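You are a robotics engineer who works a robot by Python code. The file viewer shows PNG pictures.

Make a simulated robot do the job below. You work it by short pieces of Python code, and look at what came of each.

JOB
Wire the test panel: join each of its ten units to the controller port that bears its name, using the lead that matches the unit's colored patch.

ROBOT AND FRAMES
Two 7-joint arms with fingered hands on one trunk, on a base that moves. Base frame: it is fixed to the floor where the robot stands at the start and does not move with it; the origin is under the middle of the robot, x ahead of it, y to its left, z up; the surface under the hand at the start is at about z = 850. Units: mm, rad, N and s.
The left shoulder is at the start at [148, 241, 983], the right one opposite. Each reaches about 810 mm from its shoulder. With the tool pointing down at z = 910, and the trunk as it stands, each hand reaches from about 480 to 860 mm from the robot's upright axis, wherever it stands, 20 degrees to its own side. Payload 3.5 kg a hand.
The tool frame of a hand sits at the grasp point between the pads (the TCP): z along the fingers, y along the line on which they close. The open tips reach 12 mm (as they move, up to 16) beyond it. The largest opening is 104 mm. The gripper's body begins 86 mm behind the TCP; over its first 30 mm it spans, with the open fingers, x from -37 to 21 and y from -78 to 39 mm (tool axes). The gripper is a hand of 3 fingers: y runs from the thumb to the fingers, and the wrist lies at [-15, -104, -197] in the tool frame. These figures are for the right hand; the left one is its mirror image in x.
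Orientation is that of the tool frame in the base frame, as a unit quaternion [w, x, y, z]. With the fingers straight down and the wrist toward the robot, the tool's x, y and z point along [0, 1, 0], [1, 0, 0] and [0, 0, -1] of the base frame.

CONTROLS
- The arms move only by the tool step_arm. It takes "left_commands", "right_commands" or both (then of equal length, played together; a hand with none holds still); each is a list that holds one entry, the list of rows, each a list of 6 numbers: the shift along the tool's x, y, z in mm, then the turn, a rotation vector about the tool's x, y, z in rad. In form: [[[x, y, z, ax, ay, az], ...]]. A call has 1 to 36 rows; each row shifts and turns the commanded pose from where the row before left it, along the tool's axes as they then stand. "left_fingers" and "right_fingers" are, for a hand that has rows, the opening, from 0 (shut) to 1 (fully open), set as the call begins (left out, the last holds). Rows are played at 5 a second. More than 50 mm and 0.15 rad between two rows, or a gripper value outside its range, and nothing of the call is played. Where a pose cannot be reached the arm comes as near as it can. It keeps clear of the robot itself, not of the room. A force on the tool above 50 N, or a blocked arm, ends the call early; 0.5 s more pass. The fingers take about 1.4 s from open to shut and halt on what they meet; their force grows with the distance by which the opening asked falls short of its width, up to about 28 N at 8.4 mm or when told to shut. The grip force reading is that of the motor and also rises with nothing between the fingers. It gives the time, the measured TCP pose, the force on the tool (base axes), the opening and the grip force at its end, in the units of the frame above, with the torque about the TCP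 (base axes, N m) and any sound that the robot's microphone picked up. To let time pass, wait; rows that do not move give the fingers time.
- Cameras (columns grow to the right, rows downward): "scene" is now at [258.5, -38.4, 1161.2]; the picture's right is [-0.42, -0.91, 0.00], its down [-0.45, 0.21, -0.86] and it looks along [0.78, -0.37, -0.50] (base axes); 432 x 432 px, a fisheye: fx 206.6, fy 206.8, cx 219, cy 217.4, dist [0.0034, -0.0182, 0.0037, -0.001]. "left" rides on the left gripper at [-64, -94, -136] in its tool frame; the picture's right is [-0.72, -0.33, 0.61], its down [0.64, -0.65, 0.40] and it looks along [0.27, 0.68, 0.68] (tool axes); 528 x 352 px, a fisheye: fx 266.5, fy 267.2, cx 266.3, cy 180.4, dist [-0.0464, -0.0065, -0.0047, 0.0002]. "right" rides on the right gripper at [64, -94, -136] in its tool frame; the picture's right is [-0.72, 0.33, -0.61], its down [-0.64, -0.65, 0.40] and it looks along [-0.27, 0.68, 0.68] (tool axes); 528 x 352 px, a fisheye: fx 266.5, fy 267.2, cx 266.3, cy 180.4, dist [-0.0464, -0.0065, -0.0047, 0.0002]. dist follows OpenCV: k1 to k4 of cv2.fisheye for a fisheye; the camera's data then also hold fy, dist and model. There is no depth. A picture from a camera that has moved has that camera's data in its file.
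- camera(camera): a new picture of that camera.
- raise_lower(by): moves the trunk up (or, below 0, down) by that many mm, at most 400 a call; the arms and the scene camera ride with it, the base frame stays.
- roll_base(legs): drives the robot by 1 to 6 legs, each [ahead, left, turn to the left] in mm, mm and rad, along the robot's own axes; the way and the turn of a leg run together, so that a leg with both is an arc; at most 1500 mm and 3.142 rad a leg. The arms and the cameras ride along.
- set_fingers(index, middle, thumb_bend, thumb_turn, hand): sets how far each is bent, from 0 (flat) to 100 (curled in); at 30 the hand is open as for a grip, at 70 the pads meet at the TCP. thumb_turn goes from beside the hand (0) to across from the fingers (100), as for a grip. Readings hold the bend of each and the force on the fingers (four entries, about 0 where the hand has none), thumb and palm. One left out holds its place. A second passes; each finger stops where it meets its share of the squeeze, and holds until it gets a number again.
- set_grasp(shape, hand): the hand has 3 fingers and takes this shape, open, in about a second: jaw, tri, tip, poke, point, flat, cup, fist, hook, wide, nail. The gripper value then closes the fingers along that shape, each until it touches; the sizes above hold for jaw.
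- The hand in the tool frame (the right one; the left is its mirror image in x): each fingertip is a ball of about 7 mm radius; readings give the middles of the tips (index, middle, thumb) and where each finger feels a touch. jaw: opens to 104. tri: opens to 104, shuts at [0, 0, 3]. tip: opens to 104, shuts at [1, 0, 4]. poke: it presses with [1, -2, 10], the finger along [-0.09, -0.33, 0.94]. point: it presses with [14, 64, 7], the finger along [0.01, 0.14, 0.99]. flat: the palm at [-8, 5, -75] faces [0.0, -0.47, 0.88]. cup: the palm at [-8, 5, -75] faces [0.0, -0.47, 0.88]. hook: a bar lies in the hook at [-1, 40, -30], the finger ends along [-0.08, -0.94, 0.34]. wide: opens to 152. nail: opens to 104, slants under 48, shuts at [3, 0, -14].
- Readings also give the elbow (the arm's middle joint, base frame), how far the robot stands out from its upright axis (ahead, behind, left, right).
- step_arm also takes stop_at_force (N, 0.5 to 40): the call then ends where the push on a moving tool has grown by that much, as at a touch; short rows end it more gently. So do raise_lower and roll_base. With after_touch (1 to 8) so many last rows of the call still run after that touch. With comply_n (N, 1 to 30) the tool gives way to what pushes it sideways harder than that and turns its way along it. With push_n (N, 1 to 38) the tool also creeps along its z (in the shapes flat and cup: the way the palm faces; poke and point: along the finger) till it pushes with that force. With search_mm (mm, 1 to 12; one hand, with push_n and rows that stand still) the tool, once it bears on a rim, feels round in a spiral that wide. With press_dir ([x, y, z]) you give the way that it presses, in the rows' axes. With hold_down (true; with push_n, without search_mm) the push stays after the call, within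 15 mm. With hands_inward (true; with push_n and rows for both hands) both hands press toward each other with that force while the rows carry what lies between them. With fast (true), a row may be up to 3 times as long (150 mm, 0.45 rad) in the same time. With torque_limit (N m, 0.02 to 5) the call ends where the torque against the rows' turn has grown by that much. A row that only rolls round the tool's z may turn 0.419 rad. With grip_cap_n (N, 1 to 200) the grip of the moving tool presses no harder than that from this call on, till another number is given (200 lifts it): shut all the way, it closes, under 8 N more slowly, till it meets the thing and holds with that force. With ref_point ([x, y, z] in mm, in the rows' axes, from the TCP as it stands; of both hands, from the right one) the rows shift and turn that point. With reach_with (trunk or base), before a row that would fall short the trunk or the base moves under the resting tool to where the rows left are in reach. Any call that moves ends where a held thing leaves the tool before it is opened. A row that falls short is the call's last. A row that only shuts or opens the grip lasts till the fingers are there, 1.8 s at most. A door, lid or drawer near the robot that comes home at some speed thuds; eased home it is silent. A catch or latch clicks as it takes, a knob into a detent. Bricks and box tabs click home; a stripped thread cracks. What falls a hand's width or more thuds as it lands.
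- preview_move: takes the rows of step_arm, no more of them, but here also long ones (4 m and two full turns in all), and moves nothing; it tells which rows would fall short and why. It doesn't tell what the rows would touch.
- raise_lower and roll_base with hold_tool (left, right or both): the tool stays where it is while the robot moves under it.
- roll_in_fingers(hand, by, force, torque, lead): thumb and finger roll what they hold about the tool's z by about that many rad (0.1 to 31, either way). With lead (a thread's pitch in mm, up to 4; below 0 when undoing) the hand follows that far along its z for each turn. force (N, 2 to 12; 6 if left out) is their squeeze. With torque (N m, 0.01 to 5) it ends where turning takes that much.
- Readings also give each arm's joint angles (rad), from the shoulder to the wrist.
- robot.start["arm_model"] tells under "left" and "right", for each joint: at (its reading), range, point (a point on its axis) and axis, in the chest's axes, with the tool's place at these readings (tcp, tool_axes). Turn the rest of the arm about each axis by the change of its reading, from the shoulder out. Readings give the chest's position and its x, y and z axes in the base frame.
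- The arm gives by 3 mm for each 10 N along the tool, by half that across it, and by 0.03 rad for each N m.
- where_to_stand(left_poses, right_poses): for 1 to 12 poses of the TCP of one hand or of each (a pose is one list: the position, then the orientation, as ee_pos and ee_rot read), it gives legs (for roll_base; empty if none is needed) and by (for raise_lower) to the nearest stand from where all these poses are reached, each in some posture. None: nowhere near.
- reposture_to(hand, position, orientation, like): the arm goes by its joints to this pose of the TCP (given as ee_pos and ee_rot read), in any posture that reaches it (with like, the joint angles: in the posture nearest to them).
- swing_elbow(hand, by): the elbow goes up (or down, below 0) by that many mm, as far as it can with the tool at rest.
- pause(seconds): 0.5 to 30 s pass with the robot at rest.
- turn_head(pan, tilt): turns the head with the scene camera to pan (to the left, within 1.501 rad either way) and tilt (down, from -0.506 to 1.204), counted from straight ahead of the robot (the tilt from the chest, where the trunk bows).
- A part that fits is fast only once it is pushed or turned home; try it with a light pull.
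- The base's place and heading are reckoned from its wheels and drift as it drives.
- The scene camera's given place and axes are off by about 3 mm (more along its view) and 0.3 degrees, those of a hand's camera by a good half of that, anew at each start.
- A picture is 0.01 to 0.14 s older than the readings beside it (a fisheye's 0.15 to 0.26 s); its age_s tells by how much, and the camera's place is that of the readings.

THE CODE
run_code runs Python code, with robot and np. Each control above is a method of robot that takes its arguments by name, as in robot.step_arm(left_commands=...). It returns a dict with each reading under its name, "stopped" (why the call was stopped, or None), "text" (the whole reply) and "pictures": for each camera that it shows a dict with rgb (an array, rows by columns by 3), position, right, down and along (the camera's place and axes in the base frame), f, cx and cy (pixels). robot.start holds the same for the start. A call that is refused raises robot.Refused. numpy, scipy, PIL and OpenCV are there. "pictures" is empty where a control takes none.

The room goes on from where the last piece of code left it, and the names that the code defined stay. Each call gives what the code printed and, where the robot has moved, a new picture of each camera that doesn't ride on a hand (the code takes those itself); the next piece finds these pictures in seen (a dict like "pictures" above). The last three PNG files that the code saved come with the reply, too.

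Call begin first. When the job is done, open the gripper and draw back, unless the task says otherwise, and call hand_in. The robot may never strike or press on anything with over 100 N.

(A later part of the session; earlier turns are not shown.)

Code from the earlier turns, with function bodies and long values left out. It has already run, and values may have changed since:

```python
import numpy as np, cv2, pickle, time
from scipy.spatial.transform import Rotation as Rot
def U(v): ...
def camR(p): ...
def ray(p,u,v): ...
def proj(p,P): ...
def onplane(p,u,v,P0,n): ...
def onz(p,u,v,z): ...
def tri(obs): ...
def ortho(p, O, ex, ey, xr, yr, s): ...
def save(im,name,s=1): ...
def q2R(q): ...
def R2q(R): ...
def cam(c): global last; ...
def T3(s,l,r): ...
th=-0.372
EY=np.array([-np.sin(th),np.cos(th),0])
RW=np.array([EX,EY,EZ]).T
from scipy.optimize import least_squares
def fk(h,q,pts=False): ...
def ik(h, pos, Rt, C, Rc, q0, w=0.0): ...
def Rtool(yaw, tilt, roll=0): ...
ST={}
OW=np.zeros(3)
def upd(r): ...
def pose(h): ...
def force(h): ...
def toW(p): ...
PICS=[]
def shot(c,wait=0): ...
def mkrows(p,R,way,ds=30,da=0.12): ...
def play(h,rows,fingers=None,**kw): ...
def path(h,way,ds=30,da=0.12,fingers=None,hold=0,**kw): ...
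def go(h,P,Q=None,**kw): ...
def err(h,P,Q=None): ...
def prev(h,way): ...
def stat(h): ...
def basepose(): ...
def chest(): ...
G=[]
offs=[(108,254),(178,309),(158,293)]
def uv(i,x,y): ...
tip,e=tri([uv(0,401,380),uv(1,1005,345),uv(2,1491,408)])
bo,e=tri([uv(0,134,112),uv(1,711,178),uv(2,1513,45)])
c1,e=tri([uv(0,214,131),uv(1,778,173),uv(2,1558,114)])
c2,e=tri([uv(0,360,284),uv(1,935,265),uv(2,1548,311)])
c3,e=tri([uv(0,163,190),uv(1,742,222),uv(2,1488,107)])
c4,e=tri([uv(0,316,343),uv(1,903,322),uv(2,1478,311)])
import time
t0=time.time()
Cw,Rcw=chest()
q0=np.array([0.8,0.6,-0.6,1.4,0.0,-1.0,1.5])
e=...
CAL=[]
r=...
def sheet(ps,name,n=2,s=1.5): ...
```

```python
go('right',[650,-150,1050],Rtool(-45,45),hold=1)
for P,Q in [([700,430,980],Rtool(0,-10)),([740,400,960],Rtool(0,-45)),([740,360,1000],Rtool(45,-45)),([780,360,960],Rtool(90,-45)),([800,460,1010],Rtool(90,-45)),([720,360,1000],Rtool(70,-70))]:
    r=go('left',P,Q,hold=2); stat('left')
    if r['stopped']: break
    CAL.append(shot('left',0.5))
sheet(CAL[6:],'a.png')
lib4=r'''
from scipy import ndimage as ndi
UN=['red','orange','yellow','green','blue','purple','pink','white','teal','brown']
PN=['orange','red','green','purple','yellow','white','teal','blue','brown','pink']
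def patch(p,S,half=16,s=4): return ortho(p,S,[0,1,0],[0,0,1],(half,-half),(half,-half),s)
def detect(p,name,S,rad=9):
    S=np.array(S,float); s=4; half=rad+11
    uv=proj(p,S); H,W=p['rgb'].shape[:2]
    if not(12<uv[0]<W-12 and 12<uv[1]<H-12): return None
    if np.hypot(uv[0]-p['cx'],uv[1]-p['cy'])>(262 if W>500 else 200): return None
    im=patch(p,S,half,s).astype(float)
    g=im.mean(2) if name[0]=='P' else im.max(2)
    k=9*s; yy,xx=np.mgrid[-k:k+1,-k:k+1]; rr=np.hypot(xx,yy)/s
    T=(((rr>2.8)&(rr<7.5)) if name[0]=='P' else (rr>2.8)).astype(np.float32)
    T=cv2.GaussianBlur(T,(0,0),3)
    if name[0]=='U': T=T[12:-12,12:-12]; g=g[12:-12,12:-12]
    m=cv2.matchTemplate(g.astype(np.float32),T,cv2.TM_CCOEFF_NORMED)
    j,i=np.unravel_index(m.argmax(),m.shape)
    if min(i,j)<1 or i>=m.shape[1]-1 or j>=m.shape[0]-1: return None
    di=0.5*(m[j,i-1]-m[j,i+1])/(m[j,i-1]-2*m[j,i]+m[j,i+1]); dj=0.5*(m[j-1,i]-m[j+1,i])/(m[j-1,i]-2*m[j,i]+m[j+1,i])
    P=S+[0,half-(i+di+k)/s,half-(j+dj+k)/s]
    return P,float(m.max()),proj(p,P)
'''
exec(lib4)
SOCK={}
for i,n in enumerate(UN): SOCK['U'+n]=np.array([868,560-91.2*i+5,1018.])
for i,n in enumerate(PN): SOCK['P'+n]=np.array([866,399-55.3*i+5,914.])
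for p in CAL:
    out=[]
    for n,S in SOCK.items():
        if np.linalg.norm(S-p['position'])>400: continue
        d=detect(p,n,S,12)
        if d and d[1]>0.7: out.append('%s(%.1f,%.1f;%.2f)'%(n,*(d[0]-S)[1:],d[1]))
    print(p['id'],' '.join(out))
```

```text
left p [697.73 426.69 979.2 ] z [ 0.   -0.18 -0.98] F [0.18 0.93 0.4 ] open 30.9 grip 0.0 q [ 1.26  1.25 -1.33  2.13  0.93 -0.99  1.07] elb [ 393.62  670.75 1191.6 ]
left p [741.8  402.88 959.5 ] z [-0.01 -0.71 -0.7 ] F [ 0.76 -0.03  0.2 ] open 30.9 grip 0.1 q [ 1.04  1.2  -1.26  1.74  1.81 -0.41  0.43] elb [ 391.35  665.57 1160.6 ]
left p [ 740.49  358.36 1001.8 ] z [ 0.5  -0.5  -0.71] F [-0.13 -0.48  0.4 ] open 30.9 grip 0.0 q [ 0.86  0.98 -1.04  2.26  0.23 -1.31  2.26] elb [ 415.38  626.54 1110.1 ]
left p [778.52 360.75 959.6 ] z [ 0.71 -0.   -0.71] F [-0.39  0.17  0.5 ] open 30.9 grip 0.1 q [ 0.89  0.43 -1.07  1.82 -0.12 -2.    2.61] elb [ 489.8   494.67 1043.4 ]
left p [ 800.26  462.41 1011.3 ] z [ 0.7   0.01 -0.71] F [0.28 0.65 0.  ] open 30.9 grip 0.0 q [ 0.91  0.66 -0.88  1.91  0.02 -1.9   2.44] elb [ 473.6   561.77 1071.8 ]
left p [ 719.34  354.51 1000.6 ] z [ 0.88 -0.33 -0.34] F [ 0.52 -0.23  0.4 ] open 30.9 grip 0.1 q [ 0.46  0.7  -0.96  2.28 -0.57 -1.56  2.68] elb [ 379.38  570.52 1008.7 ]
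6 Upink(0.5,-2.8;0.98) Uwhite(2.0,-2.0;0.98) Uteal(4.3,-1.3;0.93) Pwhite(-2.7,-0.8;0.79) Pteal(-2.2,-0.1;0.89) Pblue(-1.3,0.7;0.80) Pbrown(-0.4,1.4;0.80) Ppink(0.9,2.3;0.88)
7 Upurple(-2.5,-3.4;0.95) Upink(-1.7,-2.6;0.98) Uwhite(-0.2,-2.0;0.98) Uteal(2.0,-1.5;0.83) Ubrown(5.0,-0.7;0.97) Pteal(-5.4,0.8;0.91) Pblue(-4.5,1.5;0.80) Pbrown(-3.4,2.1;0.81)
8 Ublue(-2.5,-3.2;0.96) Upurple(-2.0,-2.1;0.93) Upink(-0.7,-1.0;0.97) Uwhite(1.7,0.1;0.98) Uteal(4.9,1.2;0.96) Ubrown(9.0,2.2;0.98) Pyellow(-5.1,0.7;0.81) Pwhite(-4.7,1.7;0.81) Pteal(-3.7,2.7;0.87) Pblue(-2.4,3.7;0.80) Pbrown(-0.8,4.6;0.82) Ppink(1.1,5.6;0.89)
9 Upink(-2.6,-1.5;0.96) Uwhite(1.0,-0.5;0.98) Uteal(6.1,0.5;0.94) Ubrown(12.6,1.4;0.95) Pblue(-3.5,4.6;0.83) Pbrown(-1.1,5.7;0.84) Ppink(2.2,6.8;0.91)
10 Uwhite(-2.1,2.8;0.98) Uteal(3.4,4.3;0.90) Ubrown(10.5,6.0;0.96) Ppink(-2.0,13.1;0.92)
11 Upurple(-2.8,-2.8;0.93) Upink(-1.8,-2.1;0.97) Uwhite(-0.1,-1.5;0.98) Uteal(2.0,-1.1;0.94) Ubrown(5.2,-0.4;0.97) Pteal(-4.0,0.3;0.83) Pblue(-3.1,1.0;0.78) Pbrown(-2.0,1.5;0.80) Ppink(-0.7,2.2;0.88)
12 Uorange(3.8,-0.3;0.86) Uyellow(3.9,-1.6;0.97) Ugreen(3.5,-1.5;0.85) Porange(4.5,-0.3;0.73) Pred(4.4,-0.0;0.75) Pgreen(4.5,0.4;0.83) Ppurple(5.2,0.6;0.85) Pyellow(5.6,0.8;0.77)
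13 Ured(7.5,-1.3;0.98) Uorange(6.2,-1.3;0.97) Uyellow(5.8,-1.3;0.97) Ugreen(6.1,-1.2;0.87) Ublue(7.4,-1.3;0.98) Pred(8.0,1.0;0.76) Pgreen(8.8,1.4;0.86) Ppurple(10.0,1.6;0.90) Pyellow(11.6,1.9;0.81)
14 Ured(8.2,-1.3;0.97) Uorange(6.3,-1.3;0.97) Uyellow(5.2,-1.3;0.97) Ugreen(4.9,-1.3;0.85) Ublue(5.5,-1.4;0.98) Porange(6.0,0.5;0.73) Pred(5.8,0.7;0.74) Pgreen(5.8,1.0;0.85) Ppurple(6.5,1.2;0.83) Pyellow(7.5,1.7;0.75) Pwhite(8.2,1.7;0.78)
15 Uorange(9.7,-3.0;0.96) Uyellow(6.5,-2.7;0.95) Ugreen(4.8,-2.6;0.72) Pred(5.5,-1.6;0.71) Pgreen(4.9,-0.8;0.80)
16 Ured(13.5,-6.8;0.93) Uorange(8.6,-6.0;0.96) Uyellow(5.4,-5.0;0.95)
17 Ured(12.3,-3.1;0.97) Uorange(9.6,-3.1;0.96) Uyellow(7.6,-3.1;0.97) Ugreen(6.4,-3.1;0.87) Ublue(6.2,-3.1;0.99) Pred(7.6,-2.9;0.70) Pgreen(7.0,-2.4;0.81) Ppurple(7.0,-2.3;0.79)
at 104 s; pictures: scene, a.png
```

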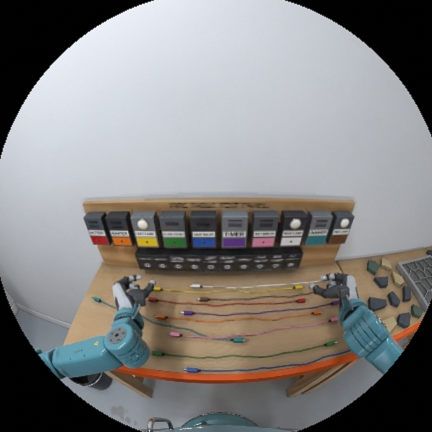

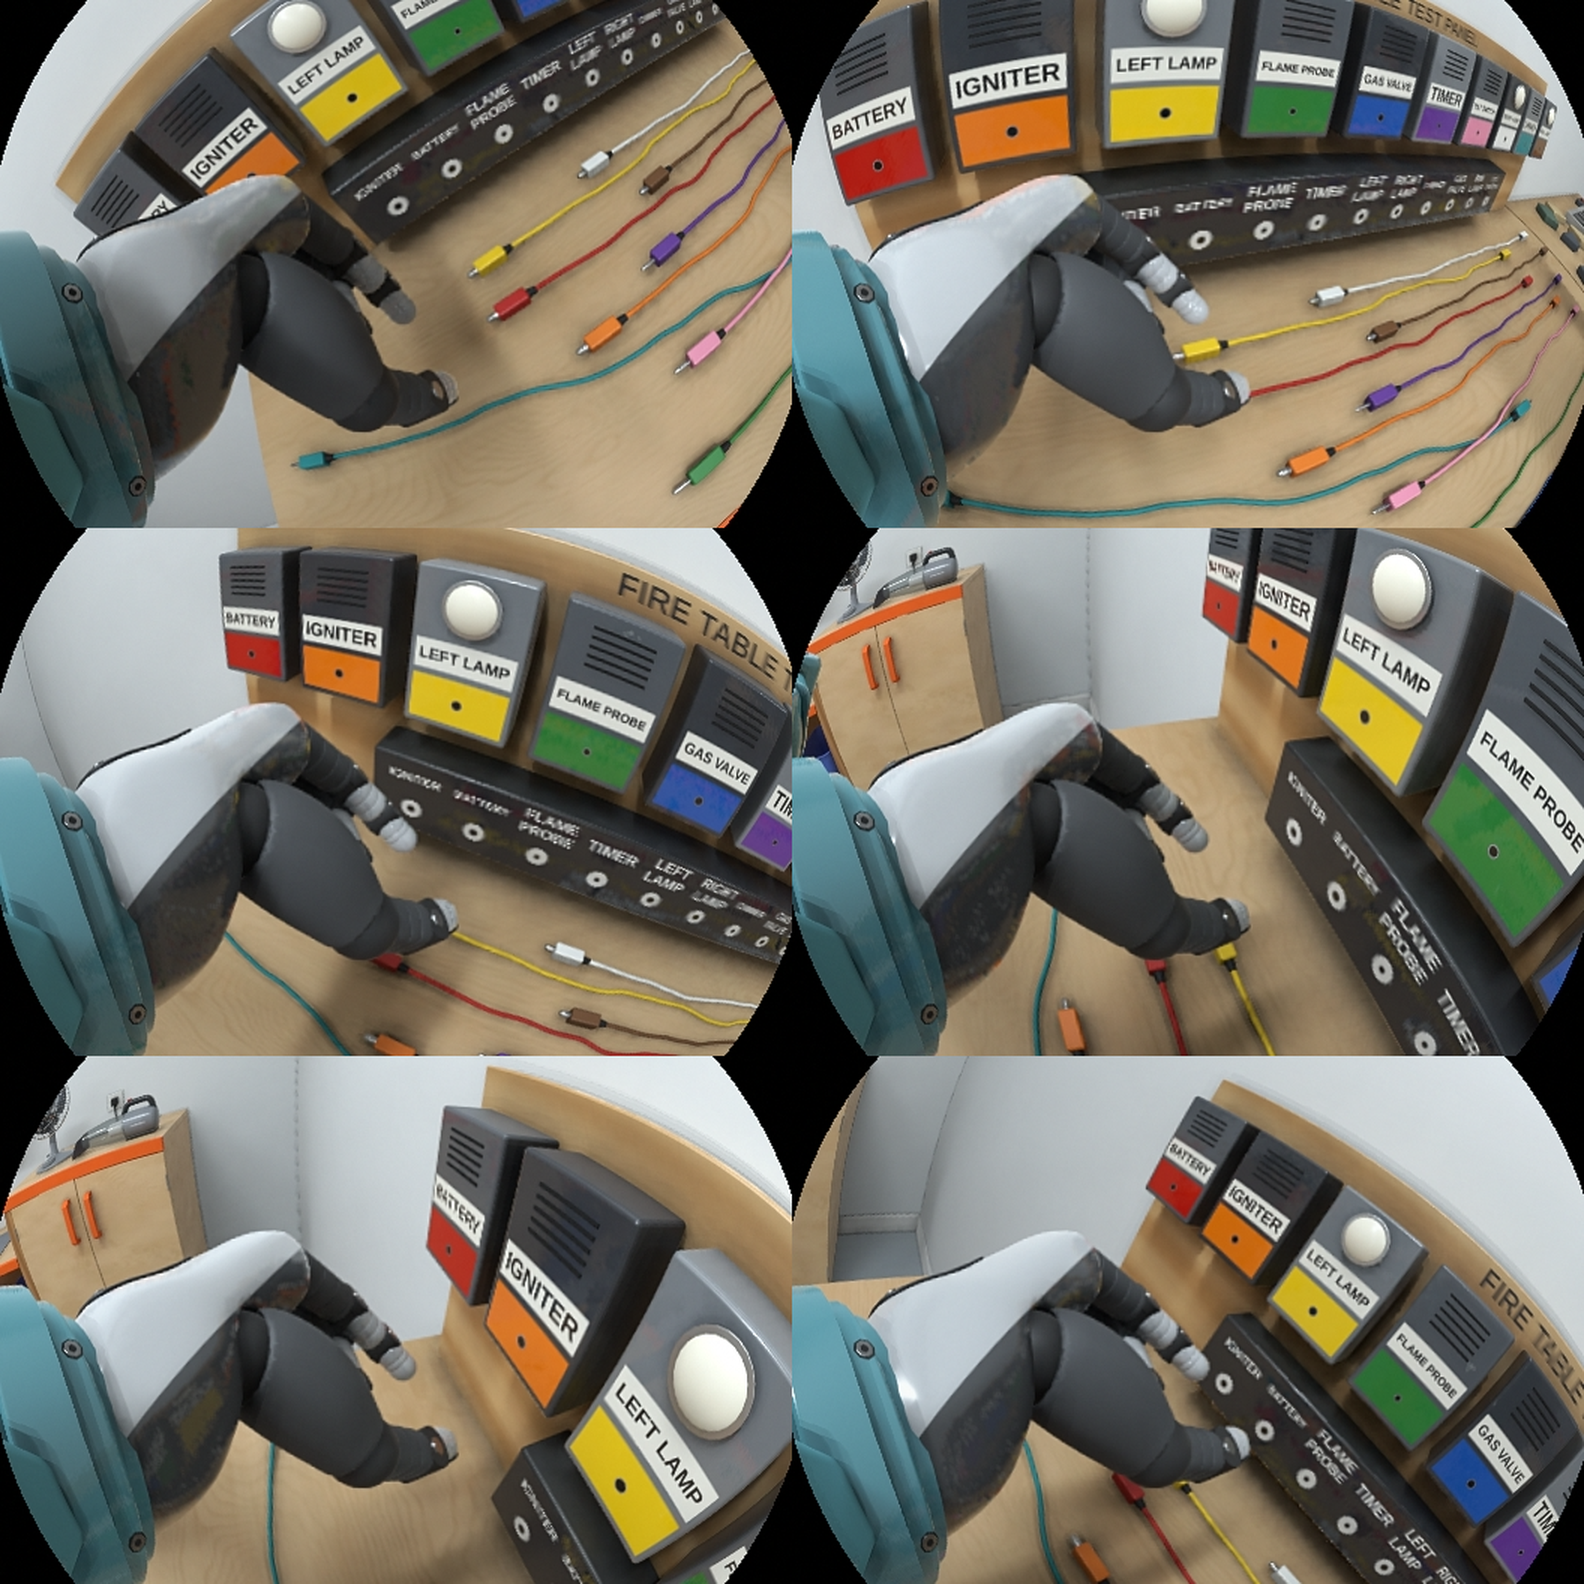

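```python
OBS=[]
for k,p in enumerate(CAL):
    for n,S in SOCK.items():
        if np.linalg.norm(S-p['position'])>400: continue
        d=detect(p,n,S,14)
        if d and d[1]>0.7: OBS.append((k,n,d[2]))
def model(m):
    Xu,Yu,du,zu,Xp,Yp,dp,zp,yaw=m; o={}
    for i,n in enumerate(UN): y=Yu-du*(i-4.5); o['U'+n]=np.array([Xu-yaw*(y-155),y,zu])
    for i,n in enumerate(PN): y=Yp-dp*(i-4.5); o['P'+n]=np.array([Xp-yaw*(y-155),y,zp])
    return o
def adj(p,d):
    q=dict(p); R=camR(p); q['position']=p['position']+R@d[:3]; R2=R@Rot.from_rotvec(d[3:]/1000).as_matrix()
    q['right'],q['down'],q['along']=R2.T; return q
def res(x,sp=0.7,sr=3):
    M=model(x[:9]); mo={'right':x[9:15],'left':x[15:21]}; pp=x[21:].reshape(-1,6)
    Q=[adj(p,mo[p['cam']]+pp[k]) for k,p in enumerate(CAL)]
    r=[(proj(Q[k],M[n])-uv)/0.15 for k,n,uv in OBS]
    return np.r_[np.concatenate(r),(pp/[sp,sp,sp,sr,sr,sr]).ravel(),x[9:15]/[2,2,2,4,4,4],x[15:21]/[2,2,2,4,4,4]]
x0=np.r_[868,155,91.2,1017,866,155,55.3,915,0,np.zeros(12+6*len(CAL))]
s=least_squares(res,x0,loss='soft_l1'); x=s.x
print(x[:9],x[8]); print('right',x[9:15],'left',x[15:21]); print(x[21:].reshape(-1,6))
r=res(x)[:2*len(OBS)]*0.15; print(np.std(r),np.abs(r).max())
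for p in CAL[:6]:
    print(p['R'].T@(p['position']-p['tcp']), p['R'].T@p['along'])
```

```text
[ 870.04  156.76   91.95 1014.35  870.21  156.94   55.97  909.58    0.01] 0.010428801278362154
right [ 0.99  1.61 -3.72 -1.72  0.09  3.26] left [ 0.7   1.4   0.32 -2.91  3.22 -2.79]
[[-0.07  0.54  0.16  0.06  0.04  1.27]
 [ 0.1  -0.33  0.3   1.27 -1.92 -0.65]
 [ 0.3  -0.06  0.03 -0.37 -0.4   2.09]
 [-0.37  0.71 -0.58 -1.41  0.46  0.06]
 [ 0.39 -0.44 -0.31 -1.67  2.31 -0.95]
 [-0.21 -0.04  0.05  1.05 -0.27  0.02]
 [ 0.01 -0.16  0.2   0.96 -0.87 -0.15]
 [ 0.22 -0.22 -0.03 -1.2   1.56 -0.91]
 [-0.59  0.25 -0.34 -1.21 -0.35 -0.75]
 [ 0.    0.19  0.16 -0.55 -0.15  0.25]
 [ 0.16 -0.39  0.29  1.11  0.6  -0.23]
 [ 0.16  0.55 -0.27 -0.51  0.8   0.46]]
0.09385534203983094 1.0473102690311578
[  64.83  -93.35 -136.3 ] [-0.27  0.68  0.68]
[  64.26  -94.81 -137.04] [-0.27  0.68  0.68]
[  63.52  -94.37 -136.23] [-0.27  0.69  0.68]
[  63.5   -93.59 -137.41] [-0.27  0.68  0.68]
[  63.57  -94.86 -136.71] [-0.27  0.68  0.68]
[  62.87  -94.   -136.31] [-0.27  0.68  0.68]
at 104 s; pictures: none, as the robot has not moved
```

```python
MO={'right':x[9:15].copy(),'left':x[15:21].copy()}
# nominal camera in tool frame (mean of readings), then calibrated
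CT={}
for h in ('left','right'):
    ps=[p for p in PICS if p['cam']==h]
    pos=np.mean([p['R'].T@(p['position']-p['tcp']) for p in ps],0)
    Rm=Rot.from_matrix([p['R'].T@camR(p) for p in ps]).mean().as_matrix()
    q={k:ps[0][k] for k in('f','fy','cx','cy','dist')}; q['position']=pos; q['right'],q['down'],q['along']=Rm.T
    CT[h]=adj(q,MO[h]); print(h,pos,CT[h]['position'])
SOCK=model([870,157,92,1014.4,870,157,56,909.6,0])
lib5=r'''
def setW(dx,dy,dyaw,c=(870,157,0)):
    # the panel is found at c+(dx,dy), turned by dyaw about c, in the present W: move W onto it
    global th,RW,OW
    c=np.array(c,float); Cb=RW@(c+[dx,dy,0])+OW
    th=th+dyaw; RW=Rot.from_euler('z',th).as_matrix(); OW=Cb-RW@c
def shot(c,wait=0):
    if wait: upd(robot.pause(seconds=wait))
    r=robot.camera(camera=c); q=toW(r['pictures'][c]); q['cam']=c; q['raw']=r['pictures'][c]
    if c!='scene':
        q=adj(q,MO[c]); q['tcp'],q['R']=pose(c); q['tips']=np.array(ST[c+'_fingertips'])
    q['id']=len(PICS); PICS.append(q); return q
def rew(p):
    q=toW(p['raw']); 
    if p['cam']!='scene': q=adj(q,MO[p['cam']])
    for k in('position','right','down','along'): p[k]=q[k]
    return p
def intool(p):
    q=dict(CT[p['cam']]); q['rgb']=p['rgb']; return q
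'''
exec(lib5)
setW(x[0]-870+0.08,x[1]-157+0.1,x[8]); print(th,OW)
go('left',[650,450,1080],Rtool(45,-45),hold=1)
upd(robot.turn_head(pan=-0.2,tilt=0.4))
ims=[]
go('right',[640,50,1230],Rtool(0,0),fingers=0.22,hold=2); stat('right')
for yaw in (0,70):
    go('right',[640,80,1230],Rtool(yaw,0),hold=2); stat('right')
    s_=shot('scene',0.5); p,R=pose('right'); print(s_['position'])
    if yaw==0: im=ortho(s_,p,R[:,0],R[:,2],(100,-100),(-200,30),3)
    else: im=ortho(s_,p,R[:,1],R[:,2],(100,-100),(-200,30),3)
    for k in range(0,600,60): im[:,k]=[255,0,0] if k==300 else [255,255,0]
    for k in range(0,690,60): im[k]=[255,0,0] if k==600 else [255,255,0]
    ims.append(im)
save(np.hstack(ims),'a.png'); print(ST['right_fingertips'],ST['right_opening'])
```

```text
left [ -62.73  -93.89 -134.84] [ -62.25  -94.82 -133.63]
right [  63.68  -94.12 -136.13] [  62.94  -97.39 -138.61]
-0.36157119872163784 [-1.67 -9.23  0.  ]
right p [ 685.36  -96.9  1023.4 ] z [ 0.74  0.43 -0.52] F [ 0.62  0.34 -0.6 ] open 26.4 grip 3.8 q [ 0.08  0.77 -0.36  2.51 -0.19 -1.35  2.16] elb [ 300.38 -287.19 1009.8 ]
right p [ 686.13  -95.54 1022.2 ] z [ 0.74  0.43 -0.52] F [ 0.39 -0.17  0.2 ] open 20.3 grip 0.0 q [ 0.09  0.77 -0.36  2.51 -0.19 -1.35  2.16] elb [ 301.73 -284.54 1010.8 ]
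[ 372.99  139.06 1426.7 ]
right p [ 687.38  -92.07 1026.8 ] z [ 0.73  0.44 -0.53] F [-0.42  0.27  0.3 ] open 20.1 grip 0.0 q [ 0.1   0.79 -0.36  2.51 -0.17 -1.34  2.14] elb [ 303.88 -289.39 1014.1 ]
[ 373.08  139.1  1426.7 ]
[[0.4, 18.1, 3.9], [-8.7, -3.7, -46.9], [-0.6, -19.0, 3.0]] 20.1
at 108 s; pictures: scene, a.png
```

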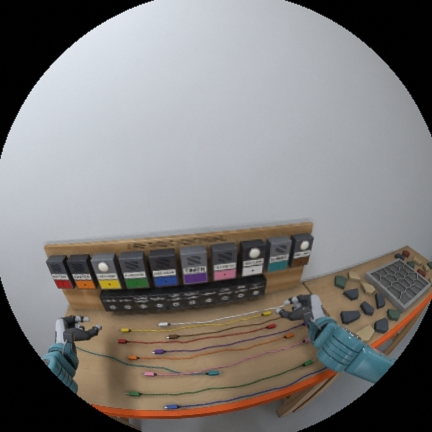

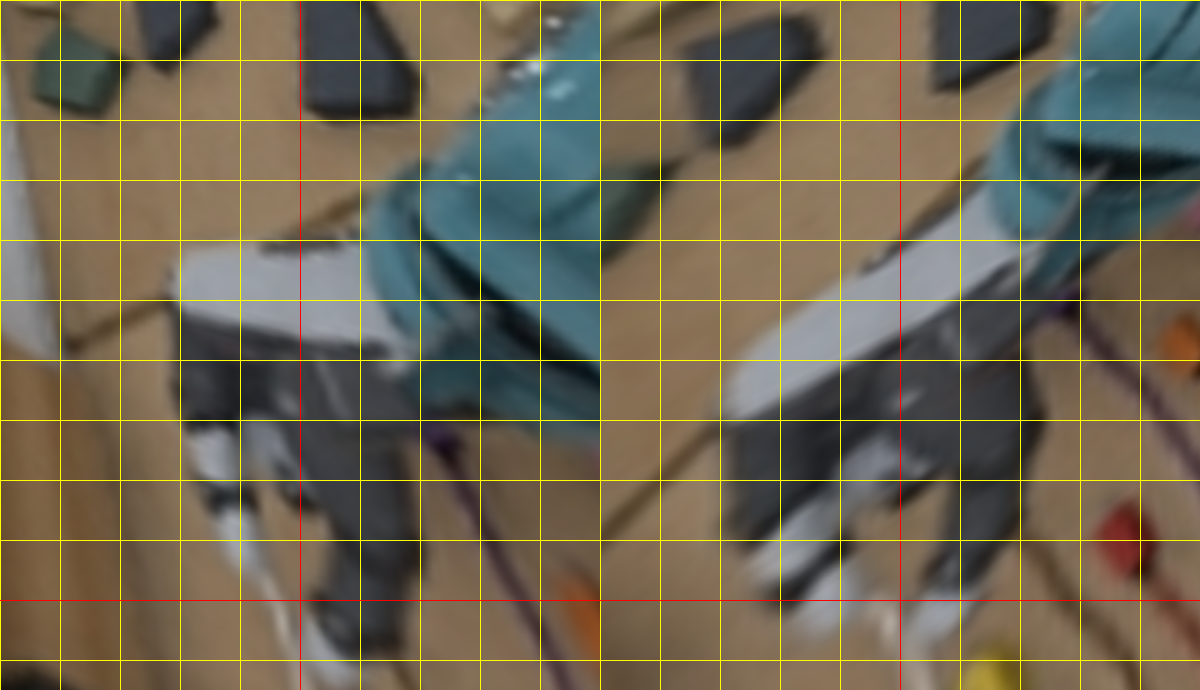

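```python
print(prev('right',[([640,80,1230],Rtool(0,0))]))
lib6=r'''
class Short(Exception): pass
def extra(r):
    ks=[l for l in r['text'].split('\n') if not l.startswith(('left_','right_','time_s','trunk travel','robot x','stands out','chest ','head pan','right joints allow','left joints allow'))]
    return ' | '.join(ks)
def play(h,rows,fingers=None,quiet=False,**kw):
    r=None
    for i in range(0,len(rows),36):
        a={h+'_commands':[rows[i:i+36]]}
        if fingers is not None and i==0: a[h+'_fingers']=float(fingers)
        r=upd(robot.step_arm(**a,**kw))
        e=extra(r)
        if e and not quiet: print('  >',e)
        if r['stopped']: break
    return r
def path(h,way,ds=30,da=0.12,fingers=None,hold=0,chk=True,**kw):
    p,R=pose(h)
    r=play(h,mkrows(p,R,way,ds,da)+[[0.]*6]*hold,fingers,**kw)
    if chk:
        e=np.linalg.norm(pose(h)[0]-way[-1][0])
        if r['stopped'] or e>10: stat(h); raise Short(f"{r['stopped']} off {e:.0f}")
    return r
'''
exec(lib6)
stat('left')
print(prev('right',[([740,-95,1030],Rtool(-20,30)),([770,30,1270],Rtool(0,0))]))
```

```text
right hand would fall short: row 1, 2, 3, 4, 5 (row 1: joint 4 at its end (1 is at the shoulder); short by 53.0 mm and 0.262 rad; another posture of the arm reaches the last pose; with reach_with the robot looks for a place from which the rows are in reach)
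right fingertips at the last pose, as now bent (base frame): [[640.0, -168.0, 1225.0], [616.0, -168.0, 1276.0], [606.0, -155.0, 1226.0]]
left p [ 693.6   396.09 1031.5 ] z [ 0.76 -0.43 -0.49] F [-0.62  0.51 -0.3 ] open 30.9 grip 0.0 q [ 0.46  1.02 -0.82  2.51 -0.2  -1.48  2.55] elb [ 365.31  640.78 1076.8 ]
every row is in reach
right fingertips at the last pose, as now bent (base frame): [[744.0, -260.0, 1265.0], [721.0, -261.0, 1316.0], [710.0, -247.0, 1266.0]]
at 108 s; pictures: scene
```

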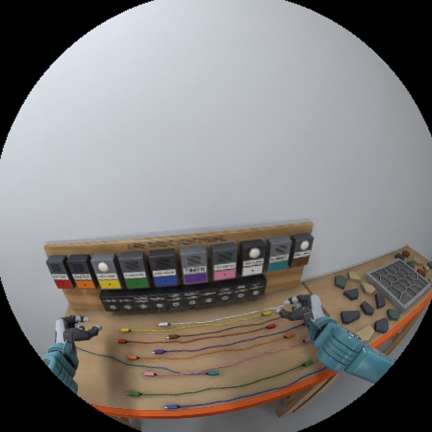

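```python
path('right',[([740,-95,1030],Rtool(-20,30)),([740,-50,1200],Rtool(0,0))],hold=1)
ims=[]
for P,Q,ax in [([770,-20,1270],Rtool(0,0,0),0),([740,-20,1250],Rtool(60,-25),1)]:
    go('right',P,Q,hold=2); stat('right')
    s_=shot('scene',0.5); p,R=pose('right'); print(R.T@U(p-s_['position']))
    im=ortho(s_,p,R[:,ax],R[:,2],(100,-100),(-200,30),3)
    for k in range(0,600,60): im[:,k]=[255,0,0] if k==300 else [255,255,0]
    for k in range(0,690,60): im[k]=[255,0,0] if k==600 else [255,255,0]
    ims.append(im)
save(np.hstack(ims),'a.png'); print(ST['right_fingertips'],ST['right_opening'])
```

```text
right p [ 770.16  -19.5  1268.9 ] z [ 0. -0. -1.] F [ 0.33 -0.3   0.  ] open 20.1 grip 0.0 q [ 1.88  0.56 -1.06  1.56  1.19 -1.81  0.84] elb [ 540.74 -223.65 1300.5 ]
[-0.35  0.87  0.35]
right p [ 737.5  -21.9 1250.7] z [ 0.37 -0.21 -0.9 ] F [ 0.37  0.14 -0.2 ] open 20.1 grip 0.1 q [ 1.75  0.75 -0.95  1.83  1.4  -1.54 -0.15] elb [ 512.45 -272.95 1261.7 ]
[-0.65  0.1   0.75]
[[0.4, 18.1, 3.9], [-8.7, -3.7, -46.9], [-0.6, -19.0, 3.0]] 20.1
at 116 s; pictures: scene, a.png
```

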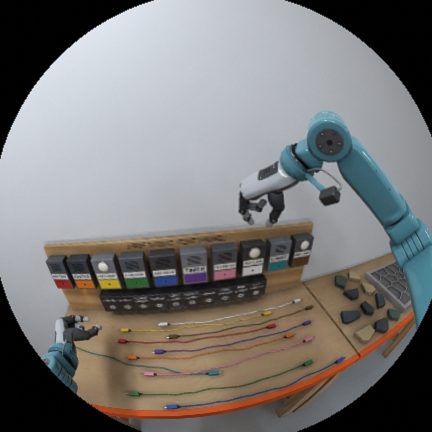

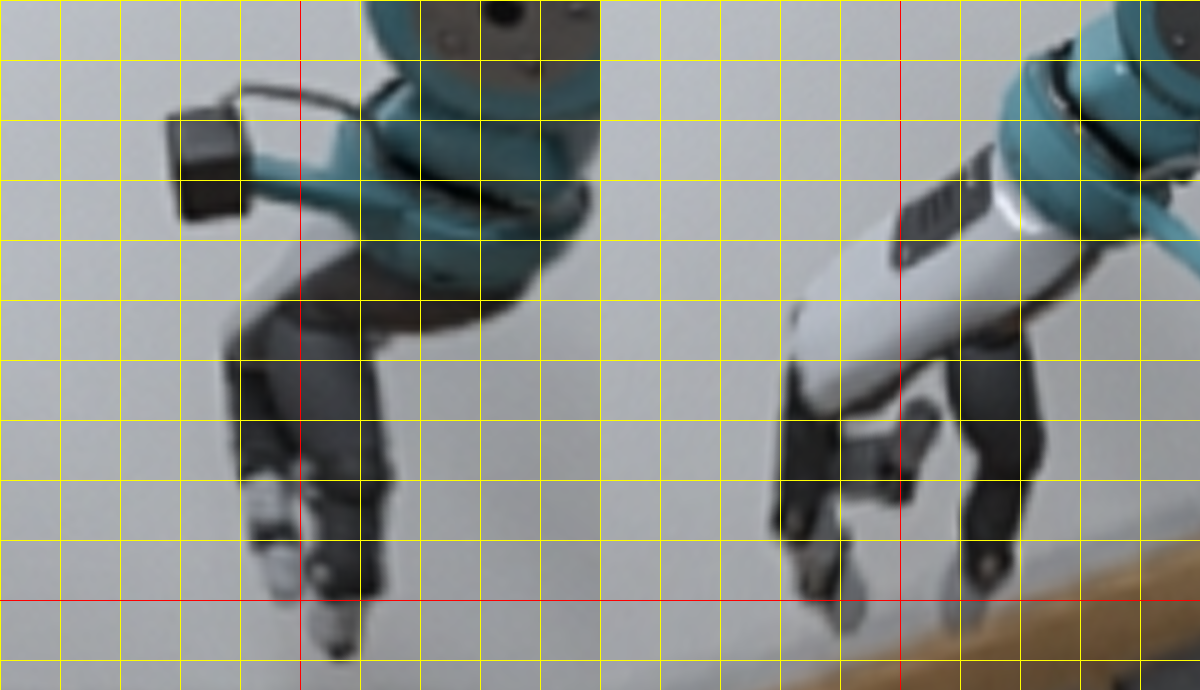

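```python
lib7=r'''
SG={'right':1,'left':-1}
TILT=45
def Rpin(h,ang,tilt=None):
    # tool orientation for a plug whose pin points at angle ang (deg, 0 = into the panel, 90 = left)
    t=TILT if tilt is None else tilt
    return Rtool(ang-90*SG[h],t*SG[h])
def register(p,apply=True,rad=14,skip=(),verbose=True):
    rew(p); obs=[]
    for n,S in SOCK.items():
        if n in skip or n in DONE or np.linalg.norm(S-p['position'])>420: continue
        d=detect(p,n,S,rad)
        if d and d[1]>(0.72 if n[0]=='P' else 0.8): obs.append((n,d[2]))
    if len(obs)<2: print('register: too few',len(obs)); return None
    c=np.array([870,157,0.])
    def f(x):
        R=Rot.from_euler('z',x[3]/1000).as_matrix()
        return np.r_[np.concatenate([proj(p,R@(SOCK[n]-c)+c+x[:3])-uv for n,uv in obs])/0.2,x/[8,8,0.7,6]]
    s=least_squares(f,np.zeros(4),loss='soft_l1'); x=s.x
    if verbose: print('register n=%d'%len(obs),x,'rms %.2f'%(np.std(f(x)[:-4])*0.2))
    if apply: setW(x[0],x[1],x[3]/1000); rew(p); p['tcp'],p['R']=pose(p['cam']) if p['cam']!='scene' else (None,None)
    return x
DONE=set()
def drive(Y,X=222):
    bx,by,ba=basepose(); d=np.array([X-bx,Y-by]); c,s=np.cos(ba),np.sin(ba)
    r=upd(robot.roll_base(legs=[[float(c*d[0]+s*d[1]),float(-s*d[0]+c*d[1]),0.0]]))
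    print('base',np.array(basepose()),r['stopped'] or '',extra(r))
    if r['stopped']: raise Short(r['stopped'])
def park(h,**kw):
    bx,by,_=basepose(); p,R=pose(h); T=np.array([bx+430,by-SG[h]*330,1080.])
    path(h,[([min(p[0],760),p[1],max(p[2],1000)],R),(T,Rtool(0,SG[h]*25))],**kw)
PL,PW,PH,PINL=28.,12.,12.,14.
def boxpts(C,R): 
    return np.array([C+R@np.array([a*PL/2,b*PW/2,c*PH/2]) for a in(-1,1) for b in(-1,1) for c in(-1,1)])
def chroma(im):
    im=im.astype(float)+4; return im/im.sum(-1,keepdims=True)
COL={'red':(170,30,35),'orange':(215,115,40),'yellow':(205,180,35),'green':(50,125,60),'blue':(35,75,165),'purple':(100,45,150),'pink':(215,135,175),'white':(200,205,210),'teal':(25,130,135),'brown':(105,68,42)}
def like(im,col):
    ch=chroma(im); c=chroma(np.array(COL[col])); bg=chroma(np.array([165,142,112]))
    d=c-bg; t=((ch-bg)@d)/(d@d); perp=np.linalg.norm(ch-bg-t[...,None]*d,axis=-1)/np.linalg.norm(d)
    L=np.clip((t-0.25)/0.45,0,1)*np.clip((0.75-perp)/0.3,0,1)
    if col=='white': L*=np.clip((im.mean(-1)-70)/30,0,1)
    L*=np.clip((im.max(-1)-35.)/15,0,1)
    return L
def sil(p,C,R,u0,v0,n,ss=4):
    uv=(proj(p,boxpts(C,R))-[u0,v0]+0.5)*ss-0.5
    hull=cv2.convexHull(np.round(uv*16).astype(np.int32)); m=np.zeros((n*ss,n*ss),np.uint8)
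    cv2.fillConvexPoly(m,hull,255,cv2.LINE_AA,4); return cv2.resize(m,(n,n),interpolation=cv2.INTER_AREA)/255.
def crop(p,u0,v0,n): return np.pad(p['rgb'],((200,200),(200,200),(0,0)))[v0+200:v0+200+n,u0+200:u0+200+n]
def Rz(a): return Rot.from_euler('z',a,degrees=True).as_matrix()
def overlay(p,C,R,n=100,s=5,marks=(),box=True,cen=None):
    u,v=proj(p,C if cen is None else cen); u0,v0=int(u-n/2),int(v-n/2)
    im=cv2.resize(crop(p,u0,v0,n),None,fx=s,fy=s,interpolation=cv2.INTER_CUBIC)
    f=lambda P: tuple(np.round((proj(p,P)-[u0,v0]+0.5)*s-0.5).astype(int).tolist())
    if box:
        for P in boxpts(C,R): cv2.circle(im,f(P),2,(255,0,255),-1)
        cv2.circle(im,f(C+R[:,0]*(PL/2+PINL)),2,(255,0,0),-1)
    for P in marks: cv2.circle(im,f(P),2,(0,255,0),-1)
    return im
def findplug(p,col,xy,ang,z=856,rng=14):
    from scipy.optimize import minimize
    n=120; u,v=proj(p,[xy[0],xy[1],z]); u0,v0=int(u-n/2),int(v-n/2); L=like(crop(p,u0,v0,n),col)
    def cost(x): return -np.sum(sil(p,np.array([x[0],x[1],z]),Rz(x[2]),u0,v0,n)*(2*L-1))
    best=min(((cost([xy[0]+a,xy[1]+b,ang]),xy[0]+a,xy[1]+b,ang) for a in np.arange(-rng,rng+1,3.5) for b in np.arange(-rng,rng+1,3.5)))
    x=np.array(best[1:])
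    for st in (3,1):
        x=minimize(cost,x,method='Nelder-Mead',options=dict(initial_simplex=np.vstack([x,x+np.diag([st,st,4*st])]),xatol=0.03,fatol=0.03)).x
    C=np.array([x[0],x[1],z]); q=-cost(x)/sil(p,C,Rz(x[2]),u0,v0,n).sum()
    return C,x[2],q
def top(p,yr=(660,-360),xr=(900,500),s=1.4,z=855,grid=True):
    im=ortho(p,[0,0,z],[0,1,0],[1,0,0],yr,xr,s).copy()
    if grid:
        for y in range(-400,701,100):
            k=int((yr[0]-y)*s); cv2.line(im,(k,0),(k,8),(255,255,0),1); cv2.putText(im,str(y),(k-14,22),0,0.45,(255,255,0),1)
        for x in range(500,901,100):
            k=int((xr[0]-x)*s); cv2.line(im,(0,k),(8,k),(255,255,0),1); cv2.putText(im,str(x),(10,k+4),0,0.45,(255,255,0),1)
        for y in range(-400,701,100):
            for x in range(500,901,100): cv2.circle(im,(int((yr[0]-y)*s),int((xr[0]-x)*s)),1,(0,0,0),-1)
    return im
'''
exec(lib7)
upd(robot.turn_head(pan=0,tilt=0.8))
path('left',[([740,420,1040],Rtool(30,-35))]); park('left')
go('right',[700,-150,1080],Rtool(0,25))
s_=shot('scene',0.5); save(top(s_),'t.png')
drive(380)
path('right',[([760,370,940],Rpin('right',90))],hold=2); stat('right')
p=shot('right',0.5); register(p)
C,a,q=findplug(p,'yellow',(815,375),90); print(C,a,q)
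save(p['rgb'],'a.png',2); save(overlay(p,C,Rz(a)),'b.png')
```

```text
base [223.39 375.74  -0.01]  
right p [757.39 372.43 940.7 ] z [-0.01  0.71 -0.71] F [-0.01 -0.54  0.3 ] open 20.1 grip 0.1 q [ 0.9   0.53 -1.07  1.74  0.67 -0.76  1.35] elb [ 480.01    2.81 1050.9 ]
register n=4 [-1.36  0.25  0.6   0.12] rms 0.13
[817.59 391.89 856.  ] 110.34069885620224 -0.9083451975607665
at 130 s; pictures: scene, t.png, a.png, b.png
```

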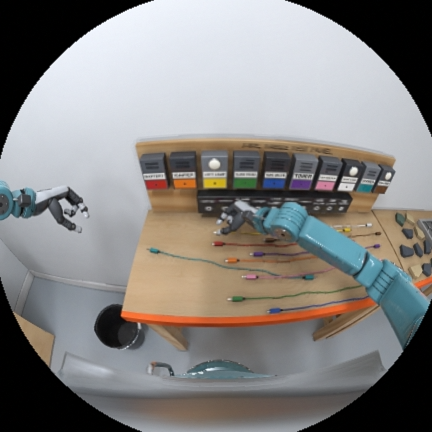

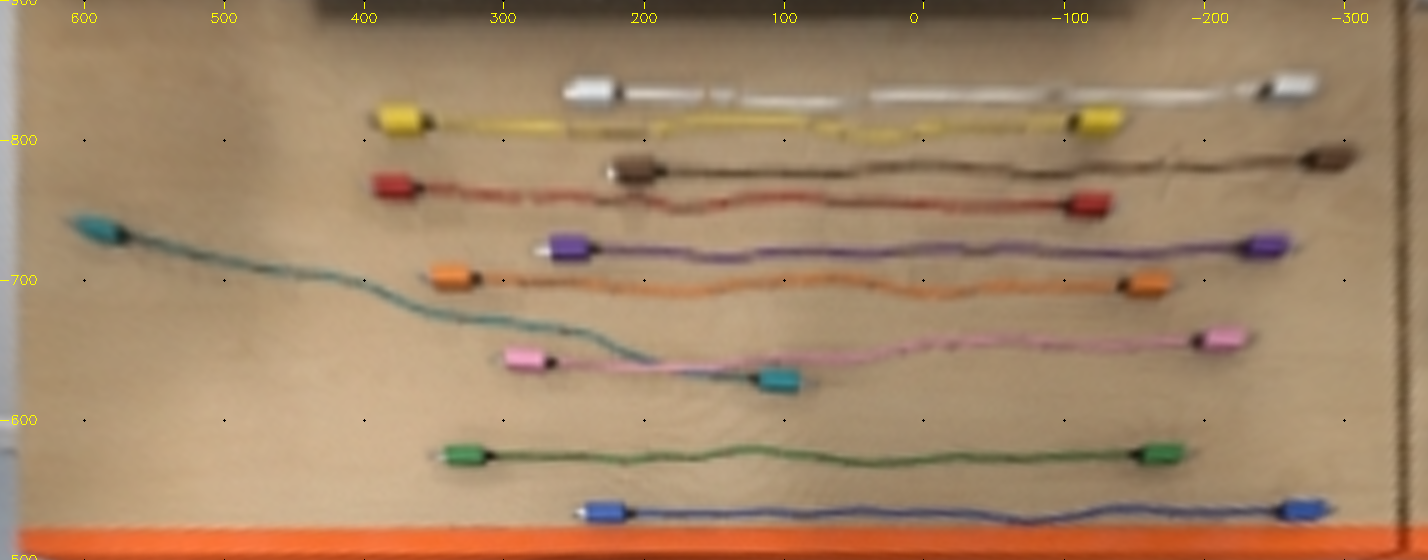

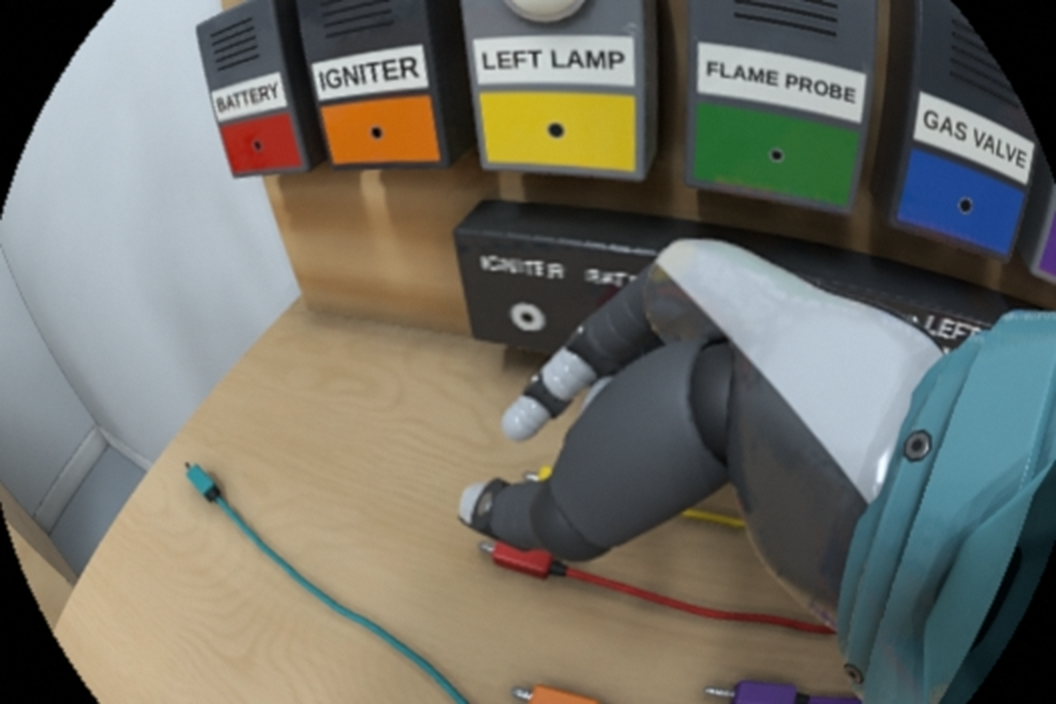

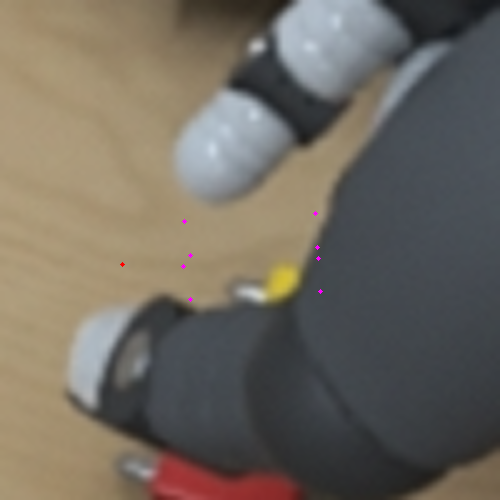

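```python
lib8=r'''
MT=np.array([0,0,3.5])
def viewpose(h,xy,ang,tilt=None,up=45,back=75):
    R=Rpin(h,ang,tilt); d=Rz(ang)[:,0]
    return np.array([xy[0],xy[1],856+up])-back*d,R
def look(h,col,xy,ang,tilt=None,move=True,reg=True,**kw):
    if move:
        P,R=viewpose(h,xy,ang,tilt,**kw); go(h,P,R,hold=2,ds=20)
    p=shot(h,0.5)
    if reg: register(p)
    C,a,q=findplug(p,col,xy,ang); print(col,C,'ang %.1f q %.2f'%(a,q))
    return p,C,a
'''
exec(lib8)
p,C,a=look('right','yellow',(813,374),90,up=45,back=75)
stat('right')
save(p['rgb'],'a.png',2); save(overlay(p,C,Rz(a)),'b.png')
```

```text
register n=4 [-0.13 -0.66 -0.55 -1.04] rms 0.09
yellow [807.95 372.21 856.  ] ang 82.6 q 0.46
right p [813.42 297.78 901.  ] z [ 0.    0.71 -0.71] F [0.06 0.13 0.6 ] open 20.1 grip 0.0 q [ 0.99  0.61 -1.18  1.44  1.06 -0.48  0.99] elb [ 487.85  -16.6  1074.4 ]
at 132 s; pictures: scene, a.png, b.png
```

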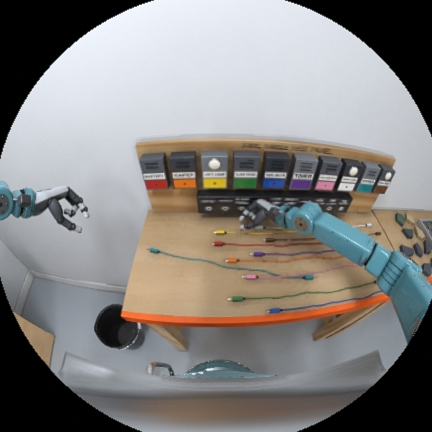

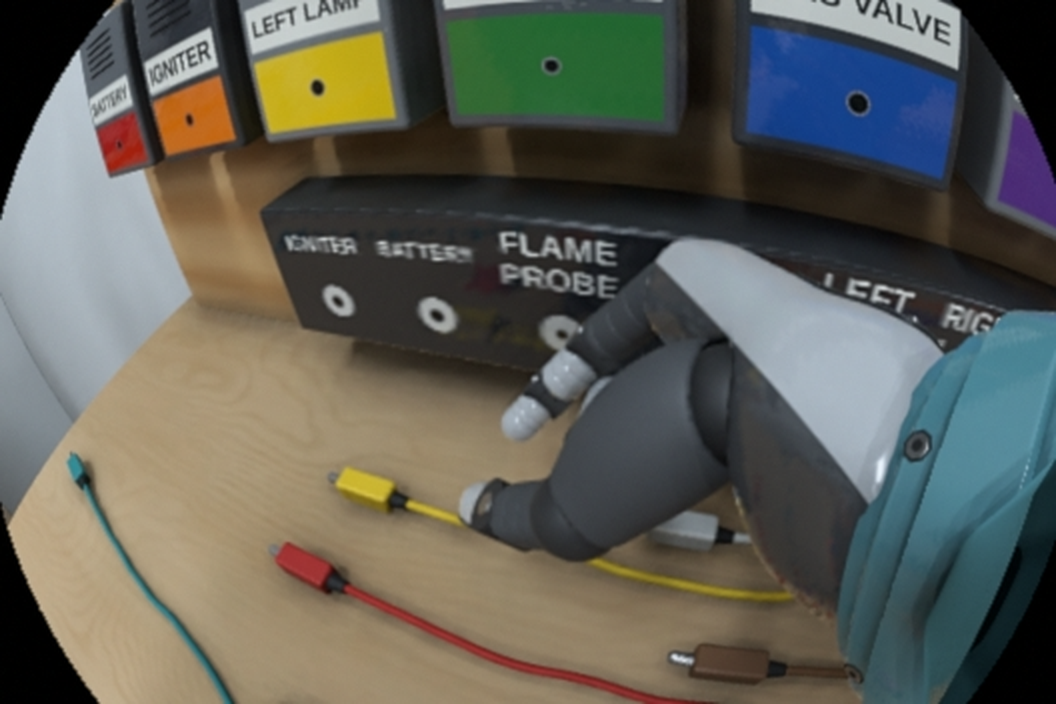

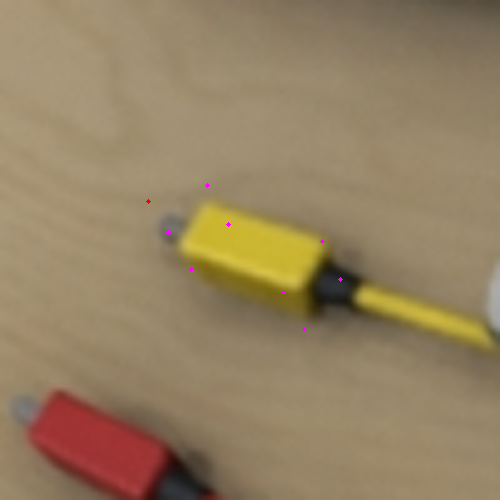

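```python
from scipy.optimize import minimize
def fitmulti(ps,col,xy,ang):
    global PL,PW,PH
    dat=[]
    for p in ps:
        rew(p); u,v=proj(p,[xy[0],xy[1],853]); 
        if not(25<u<500 and 20<v<335) or np.linalg.norm(p['position']-[xy[0],xy[1],853])>300: continue
        u0,v0=int(u-45),int(v-45); L=like(crop(p,u0,v0,90),col)
        if L.sum()<150: continue
        dat.append((p,u0,v0,L))
    def cost(x):
        global PL,PW,PH
        PL,PW,PH=x[4:7]
        return sum(np.sum((sil(p,x[:3],Rz(x[3]),u0,v0,90)-L)**2) for p,u0,v0,L in dat)
    x=np.array([xy[0],xy[1],854,ang,27,11,11.])
    for st in (3,1,0.5):
        x=minimize(cost,x,method='Nelder-Mead',options=dict(initial_simplex=np.vstack([x,x+st*np.diag([1,1,1,3,.5,.5,.5])]),xatol=0.02,fatol=0.02,maxfev=1500)).x
    print(col,[d[0]['id'] for d in dat],x); cost(x)
    return np.hstack([overlay(p,x[:3],Rz(x[3]),n=70,s=4) for p,*_ in dat])
ims=[fitmulti(G+[PICS[0]],'green',(577,-168),-90),fitmulti([PICS[i] for i in (0,3,4,5,6,7,10)],'orange',(696,-158),-90),fitmulti([PICS[i] for i in (1,12,13,14)],'purple',(724,254),90)]
W_=max(i.shape[1] for i in ims); save(np.vstack([np.pad(i,((0,0),(0,W_-i.shape[1]),(0,0))) for i in ims]),'a.png')
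```

```text
green [3, 4, 5, 0] [ 574.21 -164.77  855.56  -89.71   26.25   10.      9.93]
orange [3, 4, 6] [ 692.69 -155.    855.8   -90.55   25.87   10.14    9.95]
purple [] [724. 254. 854.  90.  27.  11.  11.]
Traceback (most recent call last):
  File "code20", line 21, in <module>
    ims=[fitmulti(G+[PICS[0]],'green',(577,-168),-90),fitmulti([PICS[i] for i in (0,3,4,5,6,7,10)],'orange',(696,-158),-90),fitmulti([PICS[i] for i in (1,12,13,14)],'purple',(724,254),90)]
                                                                                                                            ~~~~~~~~^^^^^^^^^^^^^^^^^^^^^^^^^^^^^^^^^^^^^^^^^^^^^^^^^^^^^^^
  File "code20", line 20, in fitmulti
    return np.hstack([overlay(p,x[:3],Rz(x[3]),n=70,s=4) for p,*_ in dat])
           ~~~~~~~~~^^^^^^^^^^^^^^^^^^^^^^^^^^^^^^^^^^^^^^^^^^^^^^^^^^^^^^
ValueError: need at least one array to concatenate
at 132 s; pictures: none, as the robot has not moved
```

```python
PL,PW,PH=26.,10.,10.
findplug.__defaults__=(855.3,14)
C,a,q=findplug(p,'yellow',(810,372),90); print(C,a,q)
lib9=r'''
def tipsM(h):
    t=np.array(ST[h+'_fingertips']); return (t[0]+t[2])/2
def fine(h,P,R,n=2,tol=0.5):
    for i in range(n):
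        e,ea=err(h,P,R)
        if np.linalg.norm(e)<tol and np.linalg.norm(ea)<0.4: break
        go(h,P,R,hold=2,chk=False)
    return err(h,P,R)
def touches(h): return {k:v for k,v in ST.items() if k.startswith(h) and 'touch' in k}
def descend(h,C,a,tilt=None,op=0.22,shift=0):
    R=Rpin(h,a,tilt); d=Rz(a)[:,0]
    T=np.array([C[0],C[1],857.])+shift*d-R@MT
    go(h,T+[0,0,22],R,ds=20,hold=2,fingers=op)
    fine(h,T+[0,0,14],R)
    p,R0=pose(h)
    rows=[list(R0.T@[0,0,-2.])+[0,0,0]]*5+[list(R0.T@[0,0,-1.])+[0,0,0]]*8
    r=play(h,rows,stop_at_force=2.0)
    p,R0=pose(h); print('M',p+R0@tipsM(h),'want',T+R@MT,'F',force(h),np.array(ST[h+'_finger forces']))
    return r
'''
exec(lib9)
r=descend('right',C,a)
p=shot('right',0.5); print(r['text'])
save(overlay(p,C,Rz(a),n=140,s=6),'b.png')
```

```text
[808.01 371.8  855.3 ] 90.04067284311031 0.7762378730572824
  > stopped in row 8 (right hand): the force on the tool changed by as much as was asked; the commanded pose now lies on the row's line, as far along as the tool got
M [809.3  372.1  858.97] want [808.01 371.8  857.  ] F [0.34 0.24 1.3 ] [0.1 0.  0.  0.  0.7 0. ]
time_s: 136.5
left_ee_pos: [858.4, 422.5, 1079.6]
left_ee_rot: [0.122, 0.802, 0.557, -0.179]
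left_wrist_force: [-0.7, 0.6, -0.5]
left_torque: [0.03, 0.02, 0.03]
left_opening: 30.9
left_grip_force: 0.1
left_shape: tip
left_bend: [58.0, 93.0, 58.0, 100.0]
left_finger forces: [0.1, 0.0, 0.1, 0.0, 0.1, 0.1]
left_fingertips: [[0.3, 22.8, 3.9], [8.9, -4.3, -46.5], [0.0, -23.0, 2.8]]
left_joint angles: [0.867, 1.67, -0.737, 2.154, 1.635, -0.796, 0.679]
left_elbow: [595.9, 748.7, 1254.3]
right_ee_pos: [885.2, 50.3, 861.5]
right_ee_rot: [-0.217, 0.762, 0.525, 0.311]
right_wrist_force: [0.4, 0.1, 1.3]
right_torque: [0.03, -0.02, -0.01]
right_opening: 21.4
right_grip_force: 0.1
right_shape: tip
right_bend: [60.0, 93.0, 62.0, 100.0]
right_finger forces: [0.1, 0.0, 0.0, 0.0, 0.7, 0.0]
right_fingertips: [[0.4, 18.1, 3.9], [-8.7, -3.7, -46.9], [-0.6, -19.0, 3.0]]
right_touch: [-, -, [-4.7, -21.9, 11.7]]
right_joint angles: [0.935, 0.405, -1.178, 1.3, 0.833, -0.478, 1.121]
right_elbow: [476.0, -148.6, 1048.2]
right joints allow a turn about the tool's z of: [1.745, -0.175]
trunk travel left (down, up): [-328.0, 426.0]
robot x, y, heading: [340.3, 263.5, -0.372]
stands out: [631.0, 240.0, 608.0, 411.0]
chest position: [375.5, 250.9, 1234.2]
chest axes: [[0.9272, -0.3594, -0.1057], [0.3615, 0.9324, 0.0], [0.0985, -0.0382, 0.9944]]
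head pan, tilt: [0.0, 0.799]
stopped in row 8 (right hand): the force on the tool changed by as much as was asked; the commanded pose now lies on the row's line, as far along as the tool got
at 137 s; pictures: scene, b.png
```

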